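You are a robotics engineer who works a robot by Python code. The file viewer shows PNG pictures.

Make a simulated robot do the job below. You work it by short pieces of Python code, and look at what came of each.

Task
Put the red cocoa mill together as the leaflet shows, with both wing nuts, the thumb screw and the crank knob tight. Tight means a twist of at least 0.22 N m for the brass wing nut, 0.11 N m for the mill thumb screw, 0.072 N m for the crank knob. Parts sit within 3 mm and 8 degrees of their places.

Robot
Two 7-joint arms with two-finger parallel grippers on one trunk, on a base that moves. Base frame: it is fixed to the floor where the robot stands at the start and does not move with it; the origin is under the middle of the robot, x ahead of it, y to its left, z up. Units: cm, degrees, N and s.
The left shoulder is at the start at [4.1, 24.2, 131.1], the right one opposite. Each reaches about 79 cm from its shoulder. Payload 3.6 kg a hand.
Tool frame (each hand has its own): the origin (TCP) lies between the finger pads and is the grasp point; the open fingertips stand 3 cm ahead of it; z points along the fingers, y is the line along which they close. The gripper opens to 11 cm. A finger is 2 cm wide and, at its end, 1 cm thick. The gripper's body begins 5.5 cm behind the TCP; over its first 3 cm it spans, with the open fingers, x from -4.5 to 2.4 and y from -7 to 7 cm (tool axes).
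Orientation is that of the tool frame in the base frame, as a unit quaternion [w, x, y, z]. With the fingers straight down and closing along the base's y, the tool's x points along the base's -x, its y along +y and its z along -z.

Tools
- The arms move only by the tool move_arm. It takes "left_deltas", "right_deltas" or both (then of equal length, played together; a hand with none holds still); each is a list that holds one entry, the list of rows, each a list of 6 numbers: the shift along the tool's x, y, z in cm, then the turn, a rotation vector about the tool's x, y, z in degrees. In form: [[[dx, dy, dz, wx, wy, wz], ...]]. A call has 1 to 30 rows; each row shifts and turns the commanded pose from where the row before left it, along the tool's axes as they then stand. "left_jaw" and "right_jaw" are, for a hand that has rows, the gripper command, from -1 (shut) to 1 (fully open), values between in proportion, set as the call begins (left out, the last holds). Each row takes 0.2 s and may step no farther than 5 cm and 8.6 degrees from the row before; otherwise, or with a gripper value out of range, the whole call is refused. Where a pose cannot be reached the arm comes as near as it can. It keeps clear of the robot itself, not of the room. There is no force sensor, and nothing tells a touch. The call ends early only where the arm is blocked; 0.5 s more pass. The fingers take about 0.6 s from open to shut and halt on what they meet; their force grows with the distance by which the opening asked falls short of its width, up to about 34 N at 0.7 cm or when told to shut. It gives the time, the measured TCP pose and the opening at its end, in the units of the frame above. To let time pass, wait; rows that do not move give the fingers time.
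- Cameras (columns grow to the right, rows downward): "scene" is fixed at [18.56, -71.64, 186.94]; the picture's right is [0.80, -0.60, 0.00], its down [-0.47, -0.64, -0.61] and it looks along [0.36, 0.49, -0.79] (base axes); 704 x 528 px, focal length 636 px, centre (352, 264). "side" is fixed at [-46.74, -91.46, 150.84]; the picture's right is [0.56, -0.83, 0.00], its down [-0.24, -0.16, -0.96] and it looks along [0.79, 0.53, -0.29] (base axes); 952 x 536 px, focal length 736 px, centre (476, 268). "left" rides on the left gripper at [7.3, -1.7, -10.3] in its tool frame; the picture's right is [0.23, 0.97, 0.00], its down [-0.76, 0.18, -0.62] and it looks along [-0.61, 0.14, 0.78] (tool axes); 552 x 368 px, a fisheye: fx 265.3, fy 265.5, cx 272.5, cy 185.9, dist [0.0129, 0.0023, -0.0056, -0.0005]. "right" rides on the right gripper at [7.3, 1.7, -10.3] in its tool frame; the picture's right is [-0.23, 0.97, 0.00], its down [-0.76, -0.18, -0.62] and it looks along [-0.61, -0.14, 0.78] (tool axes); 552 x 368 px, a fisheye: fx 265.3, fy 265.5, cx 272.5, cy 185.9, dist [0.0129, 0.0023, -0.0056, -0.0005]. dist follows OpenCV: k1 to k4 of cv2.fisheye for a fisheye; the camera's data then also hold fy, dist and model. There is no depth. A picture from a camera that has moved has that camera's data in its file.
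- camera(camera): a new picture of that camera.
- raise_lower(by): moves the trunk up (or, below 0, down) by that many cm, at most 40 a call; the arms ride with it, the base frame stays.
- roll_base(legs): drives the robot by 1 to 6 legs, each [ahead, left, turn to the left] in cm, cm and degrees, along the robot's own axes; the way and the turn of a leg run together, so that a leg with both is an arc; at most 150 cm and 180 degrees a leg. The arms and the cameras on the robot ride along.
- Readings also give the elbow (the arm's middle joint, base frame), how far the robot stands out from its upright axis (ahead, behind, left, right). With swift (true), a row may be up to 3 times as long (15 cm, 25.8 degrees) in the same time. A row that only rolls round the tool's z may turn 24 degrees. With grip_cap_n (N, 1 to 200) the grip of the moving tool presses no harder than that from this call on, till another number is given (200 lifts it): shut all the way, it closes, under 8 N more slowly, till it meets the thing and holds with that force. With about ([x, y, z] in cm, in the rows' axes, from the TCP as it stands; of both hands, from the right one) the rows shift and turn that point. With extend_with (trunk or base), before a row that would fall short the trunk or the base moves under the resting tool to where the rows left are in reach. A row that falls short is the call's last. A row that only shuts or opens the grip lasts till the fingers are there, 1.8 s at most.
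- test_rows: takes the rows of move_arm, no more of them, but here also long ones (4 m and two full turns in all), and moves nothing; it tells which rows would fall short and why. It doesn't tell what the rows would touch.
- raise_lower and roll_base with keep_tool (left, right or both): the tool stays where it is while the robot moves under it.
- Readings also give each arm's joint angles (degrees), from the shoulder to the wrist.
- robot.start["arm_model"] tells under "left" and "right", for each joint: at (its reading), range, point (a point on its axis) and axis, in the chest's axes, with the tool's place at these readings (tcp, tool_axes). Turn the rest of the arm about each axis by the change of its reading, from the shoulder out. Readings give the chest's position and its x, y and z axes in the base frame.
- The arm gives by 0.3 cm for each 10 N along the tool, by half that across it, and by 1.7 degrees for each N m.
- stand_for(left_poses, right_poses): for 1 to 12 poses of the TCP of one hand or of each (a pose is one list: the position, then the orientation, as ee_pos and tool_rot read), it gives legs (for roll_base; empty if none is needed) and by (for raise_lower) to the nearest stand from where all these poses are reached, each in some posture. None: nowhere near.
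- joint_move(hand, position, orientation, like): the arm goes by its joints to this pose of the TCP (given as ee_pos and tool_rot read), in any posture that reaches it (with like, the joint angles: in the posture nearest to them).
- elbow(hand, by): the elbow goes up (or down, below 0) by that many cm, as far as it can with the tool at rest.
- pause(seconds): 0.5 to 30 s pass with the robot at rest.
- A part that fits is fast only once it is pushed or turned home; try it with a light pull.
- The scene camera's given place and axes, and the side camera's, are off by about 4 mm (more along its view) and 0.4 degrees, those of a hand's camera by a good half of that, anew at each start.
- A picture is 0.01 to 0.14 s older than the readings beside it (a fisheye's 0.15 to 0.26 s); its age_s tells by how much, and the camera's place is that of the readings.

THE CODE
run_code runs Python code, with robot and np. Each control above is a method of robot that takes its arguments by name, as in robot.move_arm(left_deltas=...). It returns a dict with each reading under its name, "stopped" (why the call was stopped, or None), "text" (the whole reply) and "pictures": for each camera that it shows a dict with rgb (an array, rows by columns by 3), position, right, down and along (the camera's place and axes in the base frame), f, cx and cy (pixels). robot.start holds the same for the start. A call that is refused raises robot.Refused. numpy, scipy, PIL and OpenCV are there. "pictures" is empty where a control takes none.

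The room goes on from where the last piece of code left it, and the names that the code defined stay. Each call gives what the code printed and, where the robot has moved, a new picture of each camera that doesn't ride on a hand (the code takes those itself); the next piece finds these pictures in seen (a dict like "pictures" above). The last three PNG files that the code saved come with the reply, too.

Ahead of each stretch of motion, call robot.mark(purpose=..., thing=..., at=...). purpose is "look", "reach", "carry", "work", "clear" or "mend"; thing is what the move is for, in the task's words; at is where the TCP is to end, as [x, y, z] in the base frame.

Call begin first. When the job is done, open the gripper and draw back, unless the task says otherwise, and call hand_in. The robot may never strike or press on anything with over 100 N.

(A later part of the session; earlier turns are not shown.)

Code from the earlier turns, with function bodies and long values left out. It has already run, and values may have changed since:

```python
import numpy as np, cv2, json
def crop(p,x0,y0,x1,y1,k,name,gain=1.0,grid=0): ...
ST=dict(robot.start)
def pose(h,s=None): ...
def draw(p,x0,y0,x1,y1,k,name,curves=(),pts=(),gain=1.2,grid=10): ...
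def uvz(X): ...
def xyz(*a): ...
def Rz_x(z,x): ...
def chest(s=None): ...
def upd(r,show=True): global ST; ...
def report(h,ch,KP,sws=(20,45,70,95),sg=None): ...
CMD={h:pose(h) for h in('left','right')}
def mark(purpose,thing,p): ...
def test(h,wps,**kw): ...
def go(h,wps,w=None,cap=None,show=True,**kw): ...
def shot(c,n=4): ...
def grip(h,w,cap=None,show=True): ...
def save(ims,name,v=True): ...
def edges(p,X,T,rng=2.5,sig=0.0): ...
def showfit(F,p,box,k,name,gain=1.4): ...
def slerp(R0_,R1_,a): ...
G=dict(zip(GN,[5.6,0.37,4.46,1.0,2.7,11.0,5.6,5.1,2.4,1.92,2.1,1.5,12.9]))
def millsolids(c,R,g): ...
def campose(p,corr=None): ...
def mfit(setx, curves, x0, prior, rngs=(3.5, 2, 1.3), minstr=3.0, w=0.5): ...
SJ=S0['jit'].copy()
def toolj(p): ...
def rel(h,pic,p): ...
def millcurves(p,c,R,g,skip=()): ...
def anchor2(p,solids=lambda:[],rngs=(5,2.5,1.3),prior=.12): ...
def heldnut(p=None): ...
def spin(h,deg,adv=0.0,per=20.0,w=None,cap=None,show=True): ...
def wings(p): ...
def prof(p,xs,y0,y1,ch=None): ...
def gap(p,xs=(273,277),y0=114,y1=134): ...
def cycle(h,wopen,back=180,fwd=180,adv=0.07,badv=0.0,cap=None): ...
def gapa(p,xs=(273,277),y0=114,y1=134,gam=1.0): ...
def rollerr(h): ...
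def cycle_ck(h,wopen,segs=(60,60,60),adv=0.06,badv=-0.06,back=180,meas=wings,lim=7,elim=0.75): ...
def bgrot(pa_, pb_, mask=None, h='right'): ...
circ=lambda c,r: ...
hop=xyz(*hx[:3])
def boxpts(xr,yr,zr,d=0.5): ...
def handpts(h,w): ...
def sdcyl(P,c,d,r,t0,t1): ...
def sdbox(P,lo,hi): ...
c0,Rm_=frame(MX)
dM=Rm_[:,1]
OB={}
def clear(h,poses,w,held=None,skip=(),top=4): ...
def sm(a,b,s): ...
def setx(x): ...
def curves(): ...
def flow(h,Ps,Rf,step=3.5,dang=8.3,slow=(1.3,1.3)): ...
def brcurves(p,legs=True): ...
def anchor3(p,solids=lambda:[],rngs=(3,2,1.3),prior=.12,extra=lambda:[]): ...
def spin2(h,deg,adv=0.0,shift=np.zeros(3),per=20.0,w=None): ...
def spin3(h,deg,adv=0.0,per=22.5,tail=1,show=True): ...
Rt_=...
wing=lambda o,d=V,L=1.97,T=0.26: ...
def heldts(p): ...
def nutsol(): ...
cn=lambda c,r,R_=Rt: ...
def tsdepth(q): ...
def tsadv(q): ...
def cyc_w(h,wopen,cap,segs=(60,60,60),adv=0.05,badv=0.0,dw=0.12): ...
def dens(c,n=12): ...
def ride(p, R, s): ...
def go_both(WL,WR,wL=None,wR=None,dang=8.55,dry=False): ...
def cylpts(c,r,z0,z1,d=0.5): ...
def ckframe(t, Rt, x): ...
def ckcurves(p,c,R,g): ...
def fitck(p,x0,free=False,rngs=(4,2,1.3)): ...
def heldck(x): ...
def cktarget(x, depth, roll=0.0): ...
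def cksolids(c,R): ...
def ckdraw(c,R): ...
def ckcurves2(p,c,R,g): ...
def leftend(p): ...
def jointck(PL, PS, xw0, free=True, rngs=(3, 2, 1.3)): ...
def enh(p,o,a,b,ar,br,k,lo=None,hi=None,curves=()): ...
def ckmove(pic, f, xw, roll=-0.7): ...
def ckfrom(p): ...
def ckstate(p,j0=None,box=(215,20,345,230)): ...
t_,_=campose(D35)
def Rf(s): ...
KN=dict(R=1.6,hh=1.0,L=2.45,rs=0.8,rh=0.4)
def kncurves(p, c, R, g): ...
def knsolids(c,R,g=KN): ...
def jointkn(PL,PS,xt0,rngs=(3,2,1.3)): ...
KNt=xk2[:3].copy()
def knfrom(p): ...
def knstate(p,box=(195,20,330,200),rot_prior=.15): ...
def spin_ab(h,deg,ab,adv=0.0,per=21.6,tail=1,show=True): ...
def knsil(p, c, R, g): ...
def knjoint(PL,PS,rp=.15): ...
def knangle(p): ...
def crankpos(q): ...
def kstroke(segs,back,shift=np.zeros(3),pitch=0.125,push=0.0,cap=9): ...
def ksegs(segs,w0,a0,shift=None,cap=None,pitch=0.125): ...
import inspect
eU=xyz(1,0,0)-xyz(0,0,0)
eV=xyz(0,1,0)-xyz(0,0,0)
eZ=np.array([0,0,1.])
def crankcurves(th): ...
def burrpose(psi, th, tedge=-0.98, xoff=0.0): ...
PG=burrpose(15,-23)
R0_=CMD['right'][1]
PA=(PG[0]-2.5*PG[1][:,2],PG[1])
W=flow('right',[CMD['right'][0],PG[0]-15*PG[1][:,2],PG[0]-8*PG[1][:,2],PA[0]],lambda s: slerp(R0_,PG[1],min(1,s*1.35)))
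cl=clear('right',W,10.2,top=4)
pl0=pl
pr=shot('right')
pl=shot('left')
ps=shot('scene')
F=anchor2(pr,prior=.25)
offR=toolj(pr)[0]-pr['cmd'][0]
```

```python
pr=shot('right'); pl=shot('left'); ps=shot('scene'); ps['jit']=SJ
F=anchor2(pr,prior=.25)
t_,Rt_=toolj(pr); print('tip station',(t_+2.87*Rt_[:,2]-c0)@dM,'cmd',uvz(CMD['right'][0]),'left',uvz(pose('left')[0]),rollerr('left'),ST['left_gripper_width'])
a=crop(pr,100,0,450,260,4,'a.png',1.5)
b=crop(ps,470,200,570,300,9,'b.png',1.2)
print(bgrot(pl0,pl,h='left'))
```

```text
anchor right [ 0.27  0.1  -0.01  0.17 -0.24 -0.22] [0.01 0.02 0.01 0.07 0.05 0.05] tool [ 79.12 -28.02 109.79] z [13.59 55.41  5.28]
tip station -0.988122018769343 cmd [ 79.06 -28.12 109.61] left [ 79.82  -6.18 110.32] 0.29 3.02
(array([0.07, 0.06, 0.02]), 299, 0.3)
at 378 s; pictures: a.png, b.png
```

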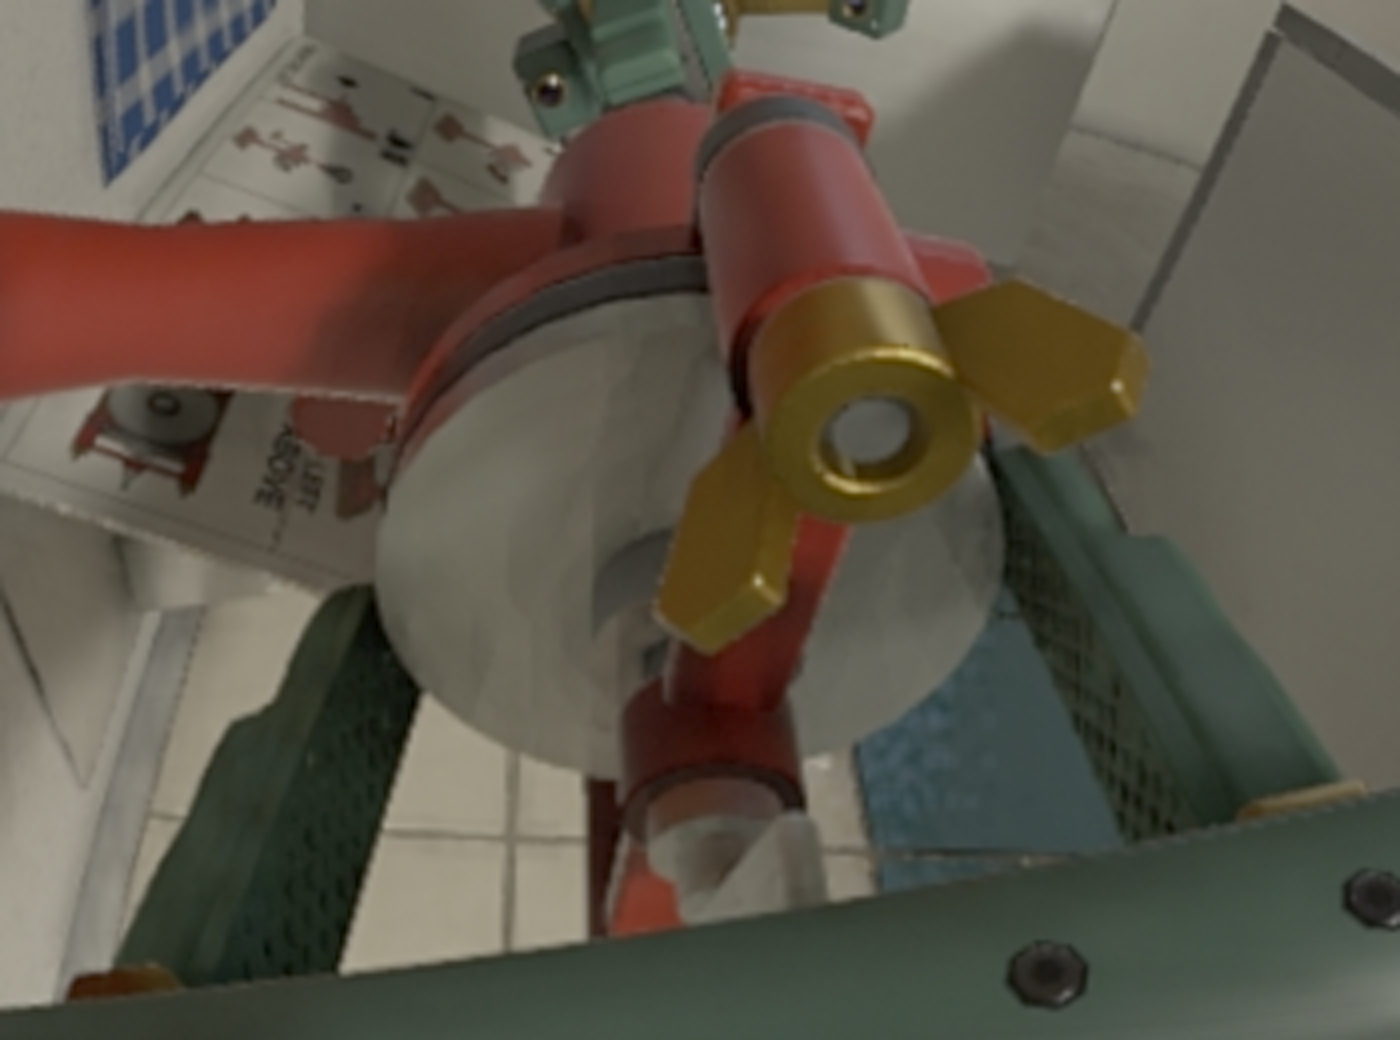

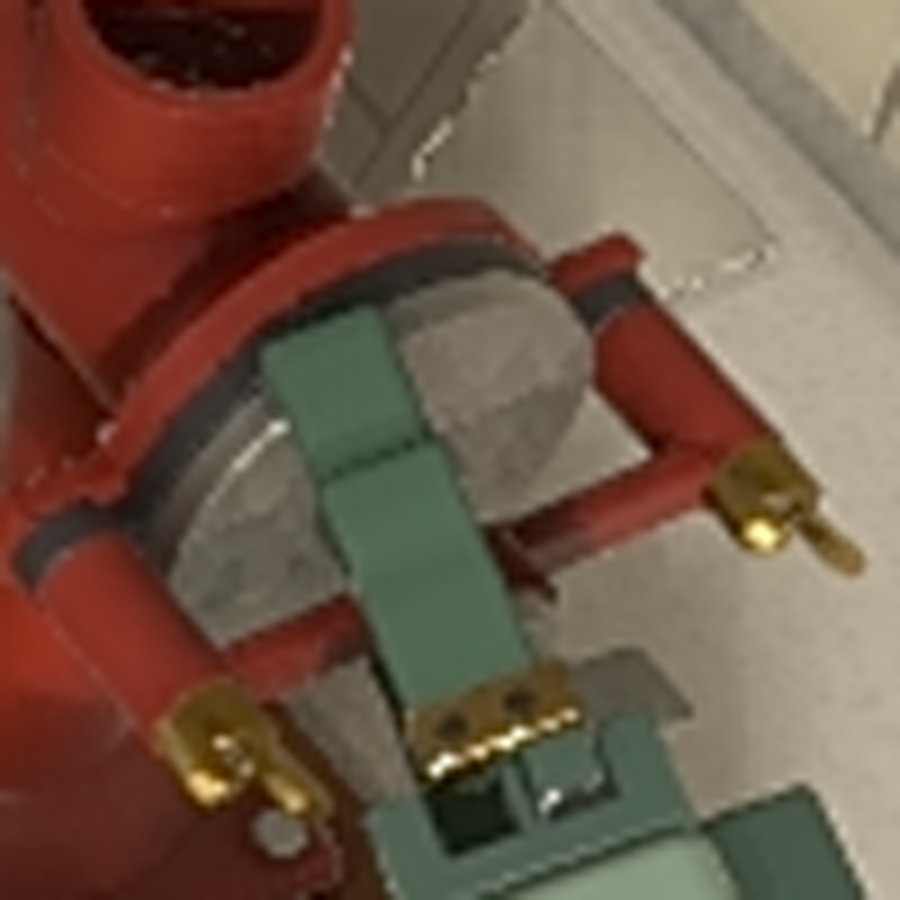

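```python
plr=pl; prr=pr; TH=-23
def rturn(th1,per=4.0):
    global TH
    n=max(1,int(np.ceil(abs(th1-TH)/per))); W=[]
    for t in np.linspace(TH,th1,n+1)[1:]:
        p,R=burrpose(15,t); W.append((p-offR,R,5))
    go('right',W+[W[-1]],dang=8.55); TH=th1
def kcheck():
    global pl,pr,ps
    pl=shot('left'); pr=shot('right'); ps=shot('scene'); ps['jit']=SJ
    print('left turn',bgrot(plr,pl,h='left'),'roll',rollerr('left'),'w',ST['left_gripper_width'],uvz(pose('left')[0]))
    try: print('knob',knangle(pl))
    except Exception as e: print(e)
    th=46-(TH+23)
    a=draw(pl,200,110,340,240,5,'a.png',crankcurves(th),grid=0,gain=1.8); b=draw(ps,420,150,520,260,6,'a.png',crankcurves(th),grid=0)
    save([a,b],'a.png',False)
print('knob',knangle(pl))
mark('work','crank knob (tighten against the held auger)',burrpose(15,23)[0])
rturn(-7); kcheck()
```

```text
knob (12.4, array([-0.08, -0.09]), 0.31)
right t 379.7 [ 79.2  -27.98 109.79] err [ 0.2   0.14 -0.02] [ 0.13 -0.47  0.09] w 8.5 q [ 51. -10. -15.  40. 122. -87.  16.] el [ 45. -47. 113.]
left turn (array([ 0.08, -0.04, -0.43]), 300, 0.22) roll -0.06 w 3.07 [ 79.82  -6.17 110.29]
knob (8.7, array([-0.05, -0.07]), 0.35)
at 380 s; pictures: scene, side, a.png
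```

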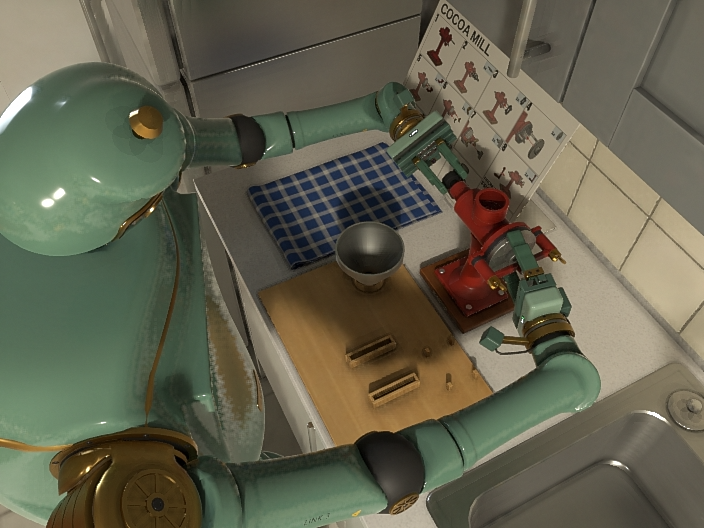

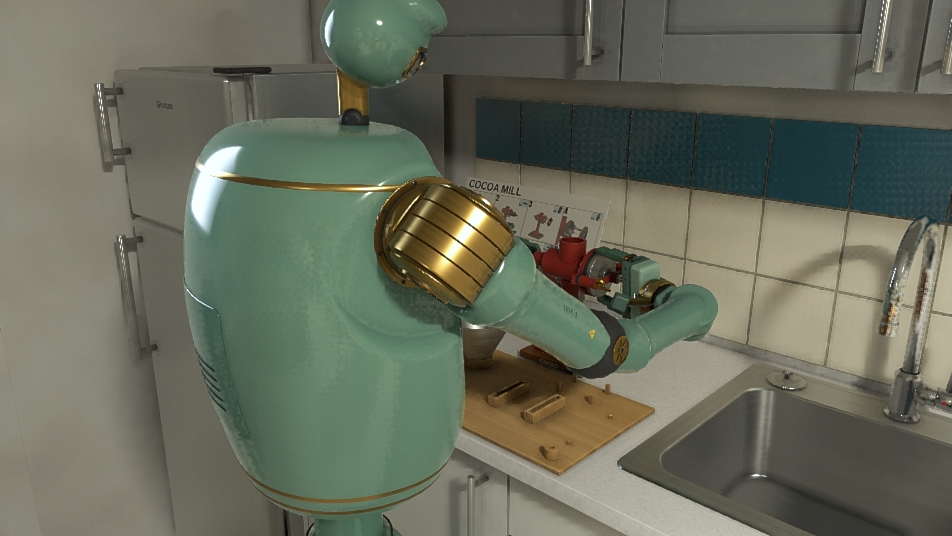

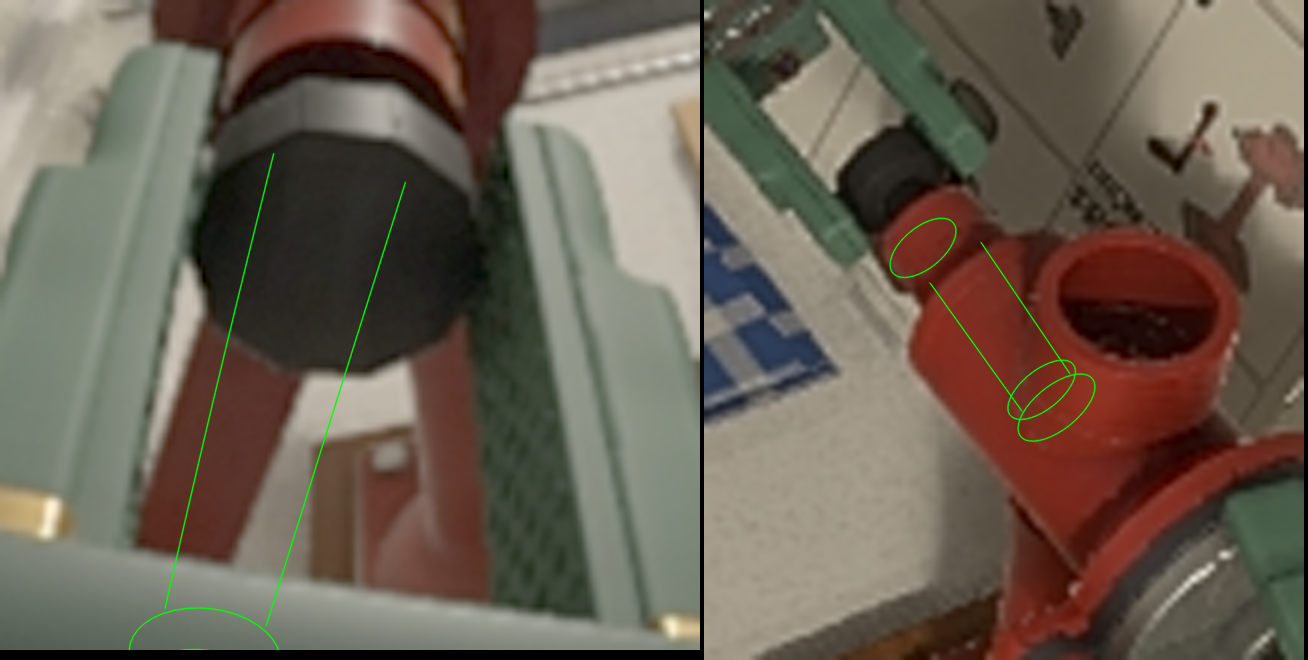

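```python
print(uvz(pose('left')[1][:,0]),uvz(ST['left_elbow']),ST['left_joint angles'])
ims=[draw(pl,200,110,340,240,4,'t.png',crankcurves(th),grid=0,gain=1.8) for th in(33,36,39)]; save(ims,'a.png',False)
def UV(u,v,z): return u*eU+v*eV+z*eZ
KP={}
for nm,p,z in(('a',(79,2,112),(0.05,-1,.15)),('b',(76,1,113),(0.25,-1,.15)),('c',(75,0,114),(0.35,-.94,.1))):
    KP[nm]=(xyz(*p),Rz_x(UV(*z),UV(0.3,0,1)))
report('left',chest(),KP,(20,45,70),1)
def hoppose(cen,head,tau=55,dep=1.3,cam=-1):
    # pinch on the collar; head = heading of the fingers in the level plane, from U toward V
    t=np.cos(np.radians(head))*eU+np.sin(np.radians(head))*eV; n=np.cross(eZ,t); s,c=np.sin(np.radians(tau)),np.cos(np.radians(tau))
    z=s*t-c*eZ; xd=-c*t-s*eZ; R=Rz_x(z,xd*(-cam))
    tip=cen-5.78*n-dep*eZ+0.3*t
    return tip-2.87*z-1.0*xd,R
thr=c0+dM*5.47; thr[2]=115.31; print(uvz(thr),uvz(hop))
for cam in(-1,1):
  for hd in(10,25,40):
    print('cam',cam,'head',hd)
    K={'pick':hoppose(hop,hd,cam=cam),'hover':hoppose(thr+eZ*10.2,hd,cam=cam)}
    report('right',chest(),K,(30,60))
    print([clear('right',[k],0.5,skip=('hopper',),top=2) for k in K.values()])
```

```text
[-0.48  0.01  0.88] [ 51.45  15.9  111.03] [29.3, 41.2, -11.5, 68.7, -77.3, 96.6, -145.6]
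a 
    20 [  26.   31.   20.   64. -105.  124. -107.] [ 50.  13. 108.] 40
    45 [  24.   43.   -0.   64.  -76.  108. -107.] [ 49.  18. 111.] 56
    70 [  28.   56.  -25.   64.  -49.   98. -114.] [ 50.  22. 116.] 58
b 
    20 [ 12.  26.  28.  87. -96. 103. -89.] [ 44.  13. 104.] 49
    45 [  5.  41.  13.  87. -68.  84. -92.] [ 43.  20. 108.] 57
    70 [   4.   58.   -5.   87.  -40.   72. -104.] [ 43.  25. 114.] 57
c 
    20 [  7.  23.  30.  98. -97.  93. -80.] [ 41.  12. 103.] 46
    45 [ -1.  40.  17.  98. -70.  72. -82.] [ 40.  20. 108.] 46
    70 [ -6.  58.   3.  98. -39.  57. -97.] [ 41.  26. 115.] 46
[ 79.87 -18.79 115.31] [ 64.47  -8.58 100.93]
cam -1 head 10
pick 
    30 [  34.  -10.  -76.   96.  135.   94. -153.] [ 38. -43. 106.] 13
    30 [ 34. -10. -76.  96.  11. -94.  84.] [ 38. -43. 106.] 13
    60 [  55.   -8.  -94.   96.  148.   99. -132.] [ 45. -46. 112.] 15
    60 [ 55.  -8. -94.  96.  29. -99. 109.] [ 45. -46. 112.] 15
hover 
    30 [ 65. -16. -42.  85. 156. 106. 175.] [ 49. -44. 119.] -3
    30 [  65.  -16.  -42.   85.   44. -106.   63.] [ 49. -44. 119.] 7
    60 [  80.   -4.  -63.   85. -180.   97. -161.] [ 51. -50. 126.] -16
    60 [ 80.  -4. -63.  85.  59. -97.  78.] [ 51. -50. 126.] 19
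[[((6.86, 0), ('camera', 'racks')), ((6.96, 0), ('camera', 'board'))], [((3.37, 0), ('wrist', 'cupboard')), ((7.18, 0), ('body', 'cupboard'))]]
cam -1 head 25
pick 
    30 [  34.   -5.  -70.   97.  153.   78. -163.] [ 38. -45. 105.] 9
    30 [ 34.  -5. -70.  97.  18. -78.  61.] [ 38. -45. 105.] 18
    60 [  55.   -2.  -90.   97.  162.   78. -138.] [ 45. -49. 112.] 2
    60 [ 55.  -2. -90.  97.  27. -78.  87.] [ 45. -49. 112.] 21
hover 
    30 [ 67. -12. -39.  81. 177.  95. 166.] [ 49. -46. 120.] -13
    30 [ 67. -12. -39.  81.  54. -95.  43.] [ 49. -46. 120.] 11
    60 [  81.   -0.  -61.   81. -160.   80. -171.] [ 50. -52. 126.] 1
    60 [ 81.  -0. -61.  81.  66. -80.  55.] [ 50. -52. 126.] 23
[[((4.99, 0), ('camera', 'racks')), ((6.96, 0), ('camera', 'board'))], [((1.67, 0), ('wrist', 'cupboard')), ((7.18, 0), ('body', 'cupboard'))]]
cam -1 head 40
pick 
    30 [  36.   -4.  -65.   94.  175.   66. -180.] [ 38. -46. 106.] -11
    30 [ 36.  -4. -65.  94.  31. -66.  36.] [ 38. -46. 106.] 19
    60 [  56.    1.  -86.   94. -179.   59. -151.] [ 45. -51. 112.] -15
    60 [ 56.   1. -86.  94.  33. -59.  61.] [ 45. -51. 112.] 24
hover 
    30 [  71.  -11.  -37.   71. -163.   87.  151.] [ 50. -47. 122.] 1
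    30 [ 71. -11. -37.  71.  68. -87.  22.] [ 50. -47. 122.] 12
    60 [  83.    0.  -61.   71. -137.   69.  170.] [ 51. -52. 127.] 2
    60 [ 83.   0. -61.  71.  81. -69.  28.] [ 51. -52. 127.] 23
[[((4.86, 0), ('camera', 'racks')), ((5.49, 0), ('body', 'mill'))], [((-0.78, 0), ('wrist', 'cupboard')), ((7.18, 0), ('body', 'cupboard'))]]
cam 1 head 10
pick 
    30 [ 34. -10. -76.  96. 135.  94.  27.] [ 38. -43. 106.] 13
    30 [ 34. -10. -76.  96.  11. -94. -96.] [ 38. -43. 106.] 13
    60 [ 55.  -8. -94.  96. 148.  99.  48.] [ 45. -46. 112.] 15
    60 [ 55.  -8. -94.  96.  29. -99. -71.] [ 45. -46. 112.] 15
hover 
    30 [ 65. -16. -42.  85. 156. 106.  -5.] [ 49. -44. 119.] 7
    30 [  65.  -16.  -42.   85.   44. -106. -117.] [ 49. -44. 119.] 7
    60 [  80.   -4.  -63.   85. -180.   97.   19.] [ 51. -50. 126.] -16
    60 [  80.   -4.  -63.   85.   59.  -97. -102.] [ 51. -50. 126.] 19
[[((7.92, 0), ('finger', 'board')), ((8.34, 0), ('body', 'racks'))], [((1.2, 0), ('camera', 'cupboard')), ((3.37, 0), ('wrist', 'cupboard'))]]
cam 1 head 25
pick 
    30 [ 34.  -5. -70.  97. 153.  78.  17.] [ 38. -45. 105.] 11
    30 [  34.   -5.  -70.   97.   18.  -78. -119.] [ 38. -45. 105.] 18
    60 [ 55.  -2. -90.  97. 162.  78.  42.] [ 45. -49. 112.] 2
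    60 [ 55.  -2. -90.  97.  27. -78. -93.] [ 45. -49. 112.] 21
hover 
    30 [ 67. -12. -39.  81. 177.  95. -14.] [ 49. -46. 120.] -13
    30 [  67.  -12.  -39.   81.   54.  -95. -137.] [ 49. -46. 120.] 11
    60 [  81.   -0.  -61.   81. -160.   80.    9.] [ 50. -52. 126.] 4
    60 [  81.   -0.  -61.   81.   66.  -80. -125.] [ 50. -52. 126.] 23
[[((7.64, 0), ('finger', 'millfoot')), ((7.92, 0), ('finger', 'board'))], [((1.2, 0), ('camera', 'cupboard')), ((1.67, 0), ('wrist', 'cupboard'))]]
cam 1 head 40
pick 
    30 [ 36.  -4. -65.  94. 175.  66.   0.] [ 38. -46. 106.] -11
    30 [  36.   -4.  -65.   94.   31.  -66. -144.] [ 38. -46. 106.] 19
    60 [  56.    1.  -86.   94. -179.   59.   29.] [ 45. -51. 112.] -15
    60 [  56.    1.  -86.   94.   33.  -59. -119.] [ 45. -51. 112.] 24
hover 
    30 [  71.  -11.  -37.   71. -163.   87.  -29.] [ 50. -47. 122.] 1
    30 [  71.  -11.  -37.   71.   68.  -87. -158.] [ 50. -47. 122.] 12
    60 [  83.    0.  -61.   71. -137.   69.  -10.] [ 51. -52. 127.] 23
    60 [  83.    0.  -61.   71.   81.  -69. -152.] [ 51. -52. 127.] 20
[[((6.2, 0), ('body', 'mill')), ((6.2, 0), ('body', 'mill_rest'))], [((-0.78, 0), ('wrist', 'cupboard')), ((1.2, 0), ('camera', 'cupboard'))]]
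at 380 s; pictures: t.png, a.png
```

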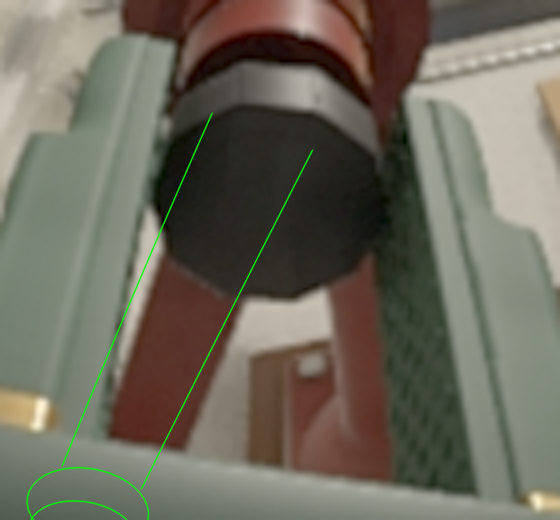

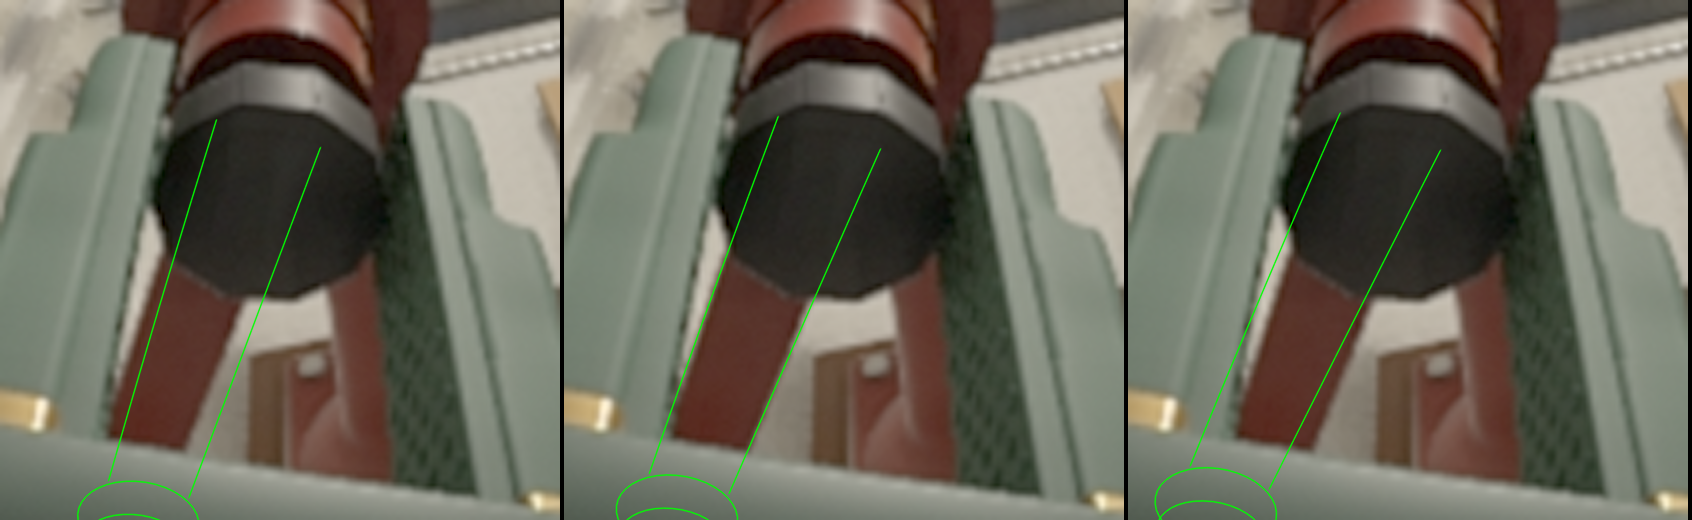

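```python
plk=pl
mark('clear','crank knob',xyz(77,1,112.5))
grip('left',6.0,cap=200)
robot.pause(seconds=0.5)
pl=shot('left'); print('spring back',bgrot(plk,pl,h='left'),rollerr('left'),uvz(pose('left')[0]))
print('knob',knangle(plk),knangle(pl))
save([crop(plk,200,80,340,240,5,'t.png',1.8),crop(pl,200,80,340,240,5,'t.png',1.8)],'a.png',False)
OB['crank']=[OB['crank'][0]]+[s for th in(0,18,36) for d in [np.sin(np.radians(th))*eU-np.cos(np.radians(th))*eZ] for s in((c0+dM*13,d,.95,0,11),(c0+11.15*d,dM,1.4,12.3,20.7))]
OB['knob']=[(c0,dM,1.65,14,16.8)]
pL,RL0=CMD['left']; PWL=(xyz(77,1,112.5),Rz_x(UV(.2,-1,.17),UV(-.25,0,1)))
WL=flow('left',[pL,pL+dM*4.2,PWL[0]],lambda s: slerp(RL0,PWL[1],max(0,(s-.35)/.65)),step=2.0)
print(len(WL),clear('left',WL,6.0,top=4))
WR=[(burrpose(15,t)[0]-offR,burrpose(15,t)[1],5) for t in np.linspace(-7,28,len(WL)+1)[1:]]
print(clear('right',[burrpose(15,28)],8.6,skip=('mill',),top=4))
go_both(WL,WR,dry=True)
report('left',chest(),{'w':PWL},(20,45,70),1)
```

```text
grip 5.96 [ 80.23  -6.08 110.07] None t 381.1
spring back (array([ 0.23, -0.7 ,  0.3 ]), 300, 0.5) 0.0 [ 80.23  -6.08 110.07]
knob (8.7, array([-0.05, -0.07]), 0.35) (-0.3, array([-0.28,  0.34]), 0.22)
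6 [((1.04, 0), ('finger', 'knob')), ((1.65, 5), ('wrist', 'fridge')), ((2.34, 0), ('finger', 'mill')), ((2.34, 0), ('finger', 'mill_rest'))]
[((0.69, 0), ('finger', 'mill_rest')), ((0.78, 0), ('finger', 'nut2')), ((1.46, 0), ('block', 'ts')), ((2.11, 0), ('block', 'nut2'))]
every row is in reach
w 
    20 [  16.   27.   26.   81.  -96.  107. -124.] [ 46.  13. 105.] 48
    45 [  10.   42.    9.   81.  -69.   90. -127.] [ 44.  19. 109.] 45
    70 [  10.   57.  -11.   81.  -41.   79. -138.] [ 45.  24. 114.] 34
at 382 s; pictures: scene, side, t.png, a.png
```

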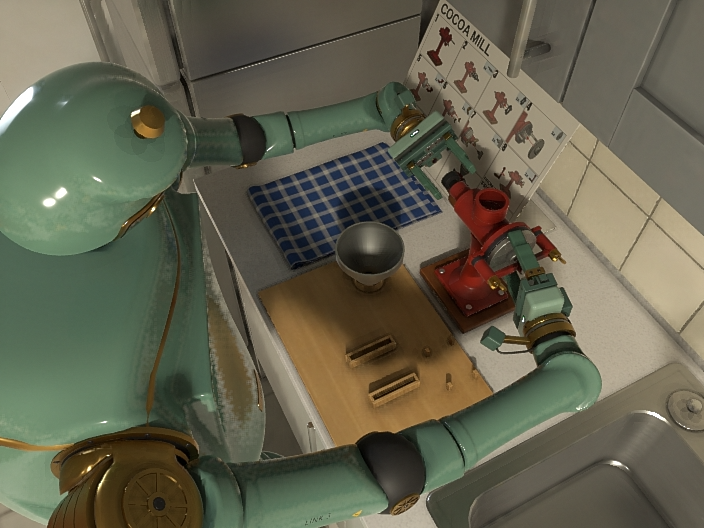

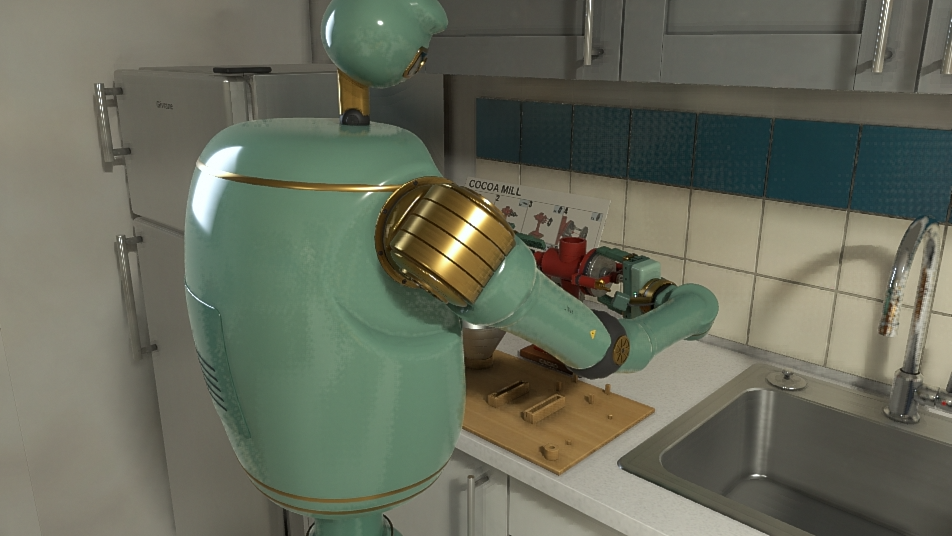

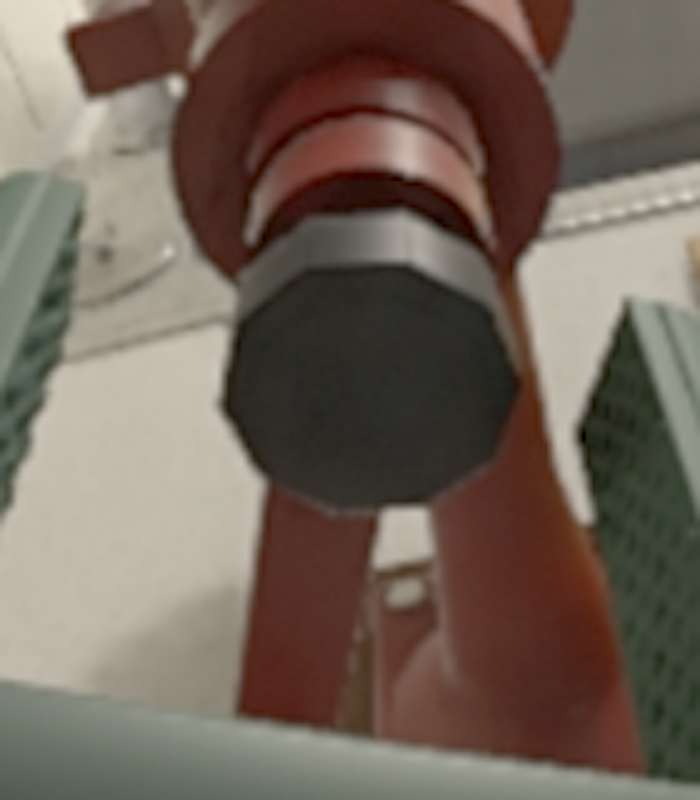

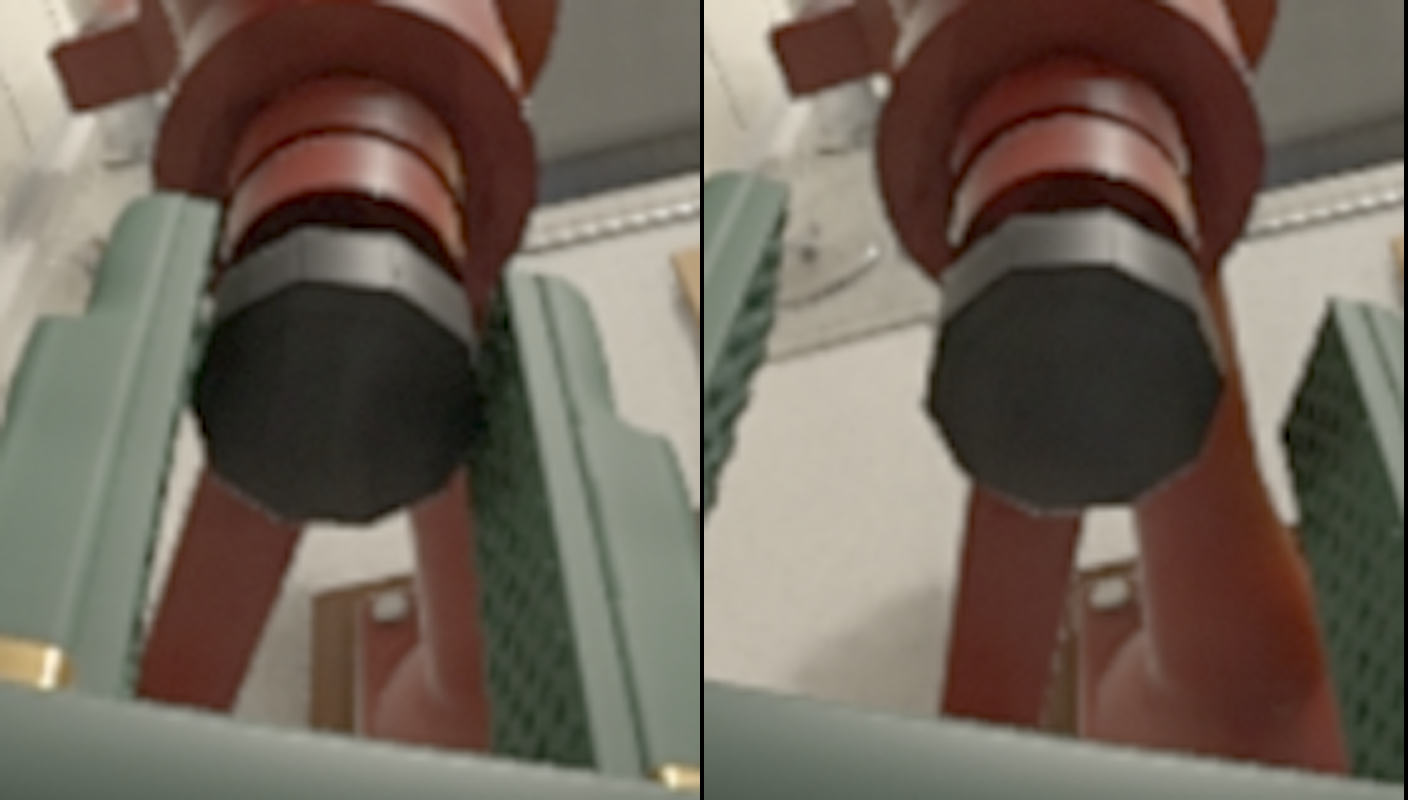

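```python
print(KN, KNt)
def armang(p,th0):
    q=dict(p); q.pop('jit',None); s_={}
    so=millsolids(c0,Rm_,G)
    def setx(x): q['jit']=x[:6].copy(); s_['th']=x[6]; s_['hw']=x[7]
    def curves():
        th=s_['th']; d=np.sin(np.radians(th))*eU-np.cos(np.radians(th))*eZ; n=np.cross(dM,d); C=[]
        for s in(-1,1):
            X=c0+dM*13.2+s*s_['hw']*n+np.outer(np.linspace(4.6,9.3,14),d); C.append((q,X,np.tile(d,(14,1)),[]))
        for X,T in millcurves(q,c0,Rm_,G,('bore','sN','sF','x')).values(): C.append((q,X,T,so+[(c0,dM,1.6,12,16.7)]))
        return C
    x,sd,F=mfit(setx,curves,[0]*6+[th0,.89],[.2]*6+[5,.03],(6,3,1.5))
    t,Rt=toolj(q); return x[6],sd[6],uvz(t),showfit(F,q,(180,30,360,230),3,'t.png',1.8)
ims=[]
for p,t0 in((plr,48),(plk,35.5),(pl,26)):
    a,s,t,im=armang(p,t0); print(round(a,1),round(s,2),t,knangle(p)); ims.append(im)
save(ims,'a.png',False)
pr2=shot('right'); save([crop(prr,150,0,400,240,3,'t.png',1.5),crop(pr,150,0,400,240,3,'t.png',1.5)],'t.png',False)
save([crop(pr,150,0,400,240,3,'t.png',1.5),crop(pr2,150,0,400,240,3,'t.png',1.5)],'b.png',False); print(bgrot(pr,pr2),rollerr('right'))
```

```text
{'R': np.float64(1.635277423276378), 'hh': np.float64(1.1581869526156319), 'L': np.float64(2.473981140020867), 'rs': np.float64(0.7800155081354201), 'rh': np.float64(0.4272453978286676)} [-0.23  0.03  1.73]
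45.8 0.35 [ 79.84  -6.38 110.29] (12.4, array([-0.08, -0.09]), 0.31)
35.0 0.25 [ 79.85  -6.38 110.27] (8.7, array([-0.05, -0.07]), 0.35)
24.5 0.18 [ 80.14  -6.5  110.09] (-0.3, array([-0.28,  0.34]), 0.22)
(array([ 0.17, -0.04,  0.48]), 234, 0.82) 0.09
at 382 s; pictures: a.png, t.png, b.png
```

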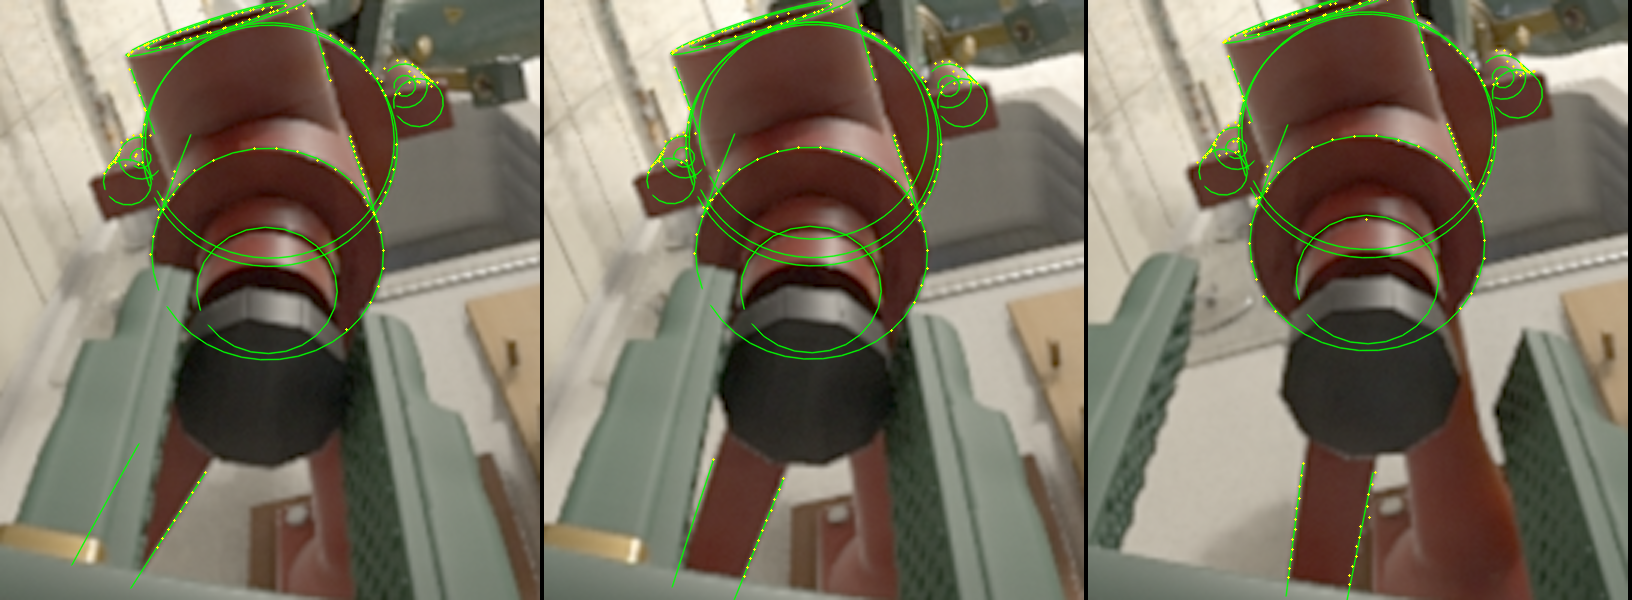

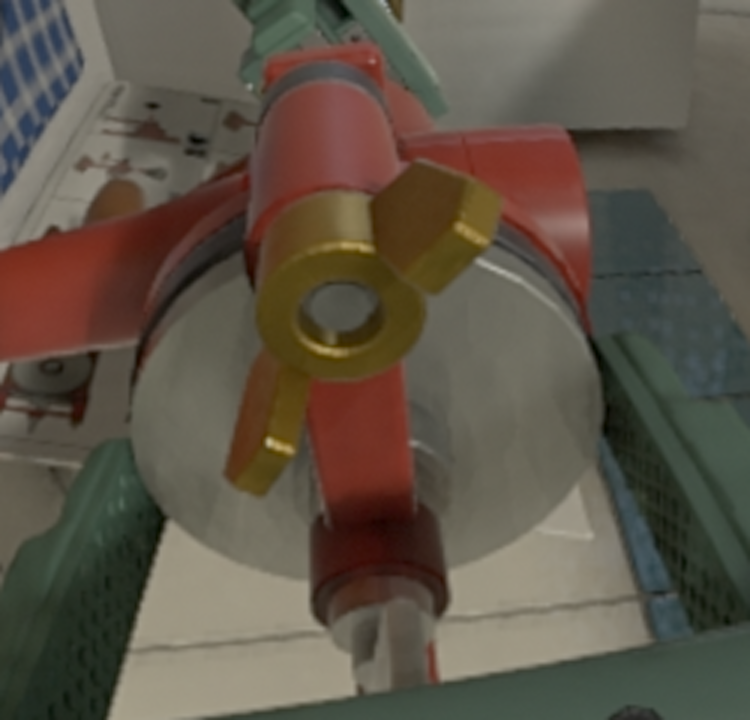

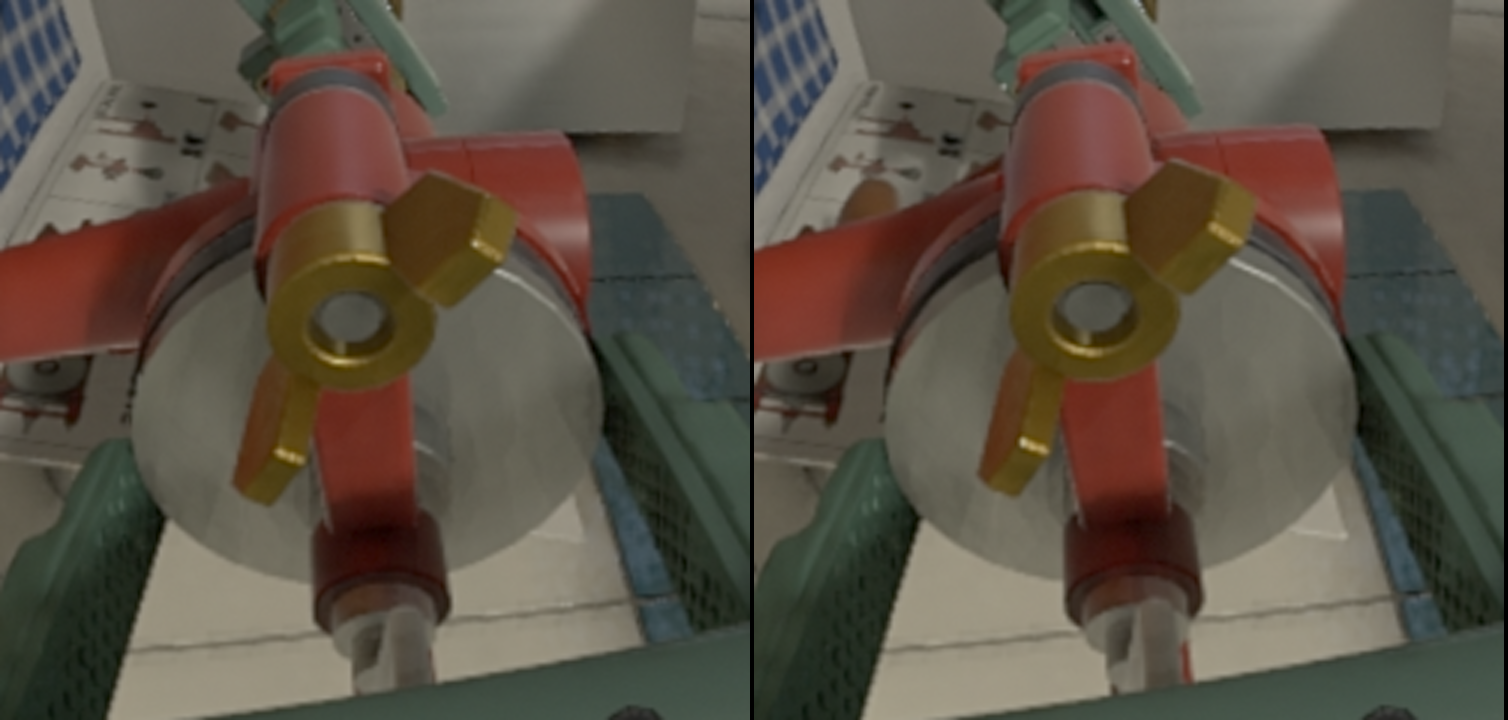

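```python
PWL=(xyz(76.5,0.3,112.5),Rz_x(UV(.27,-1,.17),UV(-.25,0,1)))
WL=flow('left',[pL,pL+dM*4.2,PWL[0]],lambda s: slerp(RL0,PWL[1],max(0,(s-.35)/.65)),step=2.0)
print(len(WL),clear('left',WL,6.0,top=4))
WR=[(burrpose(15,t)[0]-offR,burrpose(15,t)[1],5) for t in np.linspace(-7,22.5,len(WL)+1)[1:]]
mark('clear','crank knob',PWL[0])
ok=go_both(WL+[WL[-1]],WR+[WR[-1]]); TH=22.5
pl=shot('left'); pr=shot('right'); ps=shot('scene'); ps['jit']=SJ
print(ok,crankpos(ps))
a=draw(pl,0,0,552,368,3,'a.png',crankcurves(0),grid=0,gain=1.4); b=draw(ps,330,150,600,330,6,'b.png',crankcurves(0),grid=0)
```

```text
6 [((1.05, 0), ('finger', 'knob')), ((2.39, 0), ('finger', 'mill')), ((2.39, 0), ('finger', 'mill_rest')), ((2.51, 5), ('wrist', 'fridge'))]
right [ 79.3  -28.03 110.14] z [ 0.24  0.97 -0.1 ] x [-0.89  0.26  0.37] w 8.49 q [ 53.  -7. -23.  45. 120. -84.  52.] el [ 46. -48. 113.]
left [ 76.49   0.22 112.49] z [ 0.26 -0.95  0.16] x [-0.27  0.09  0.96] w 5.96 q [   5.   42.   10.   87.  -65.   80. -123.] el [ 42.  19. 108.]
t 383.3 stopped None chest [ 24.91 -22.59 131.36]
True [453.53 235.53]
at 383 s; pictures: scene, side, a.png, b.png
```

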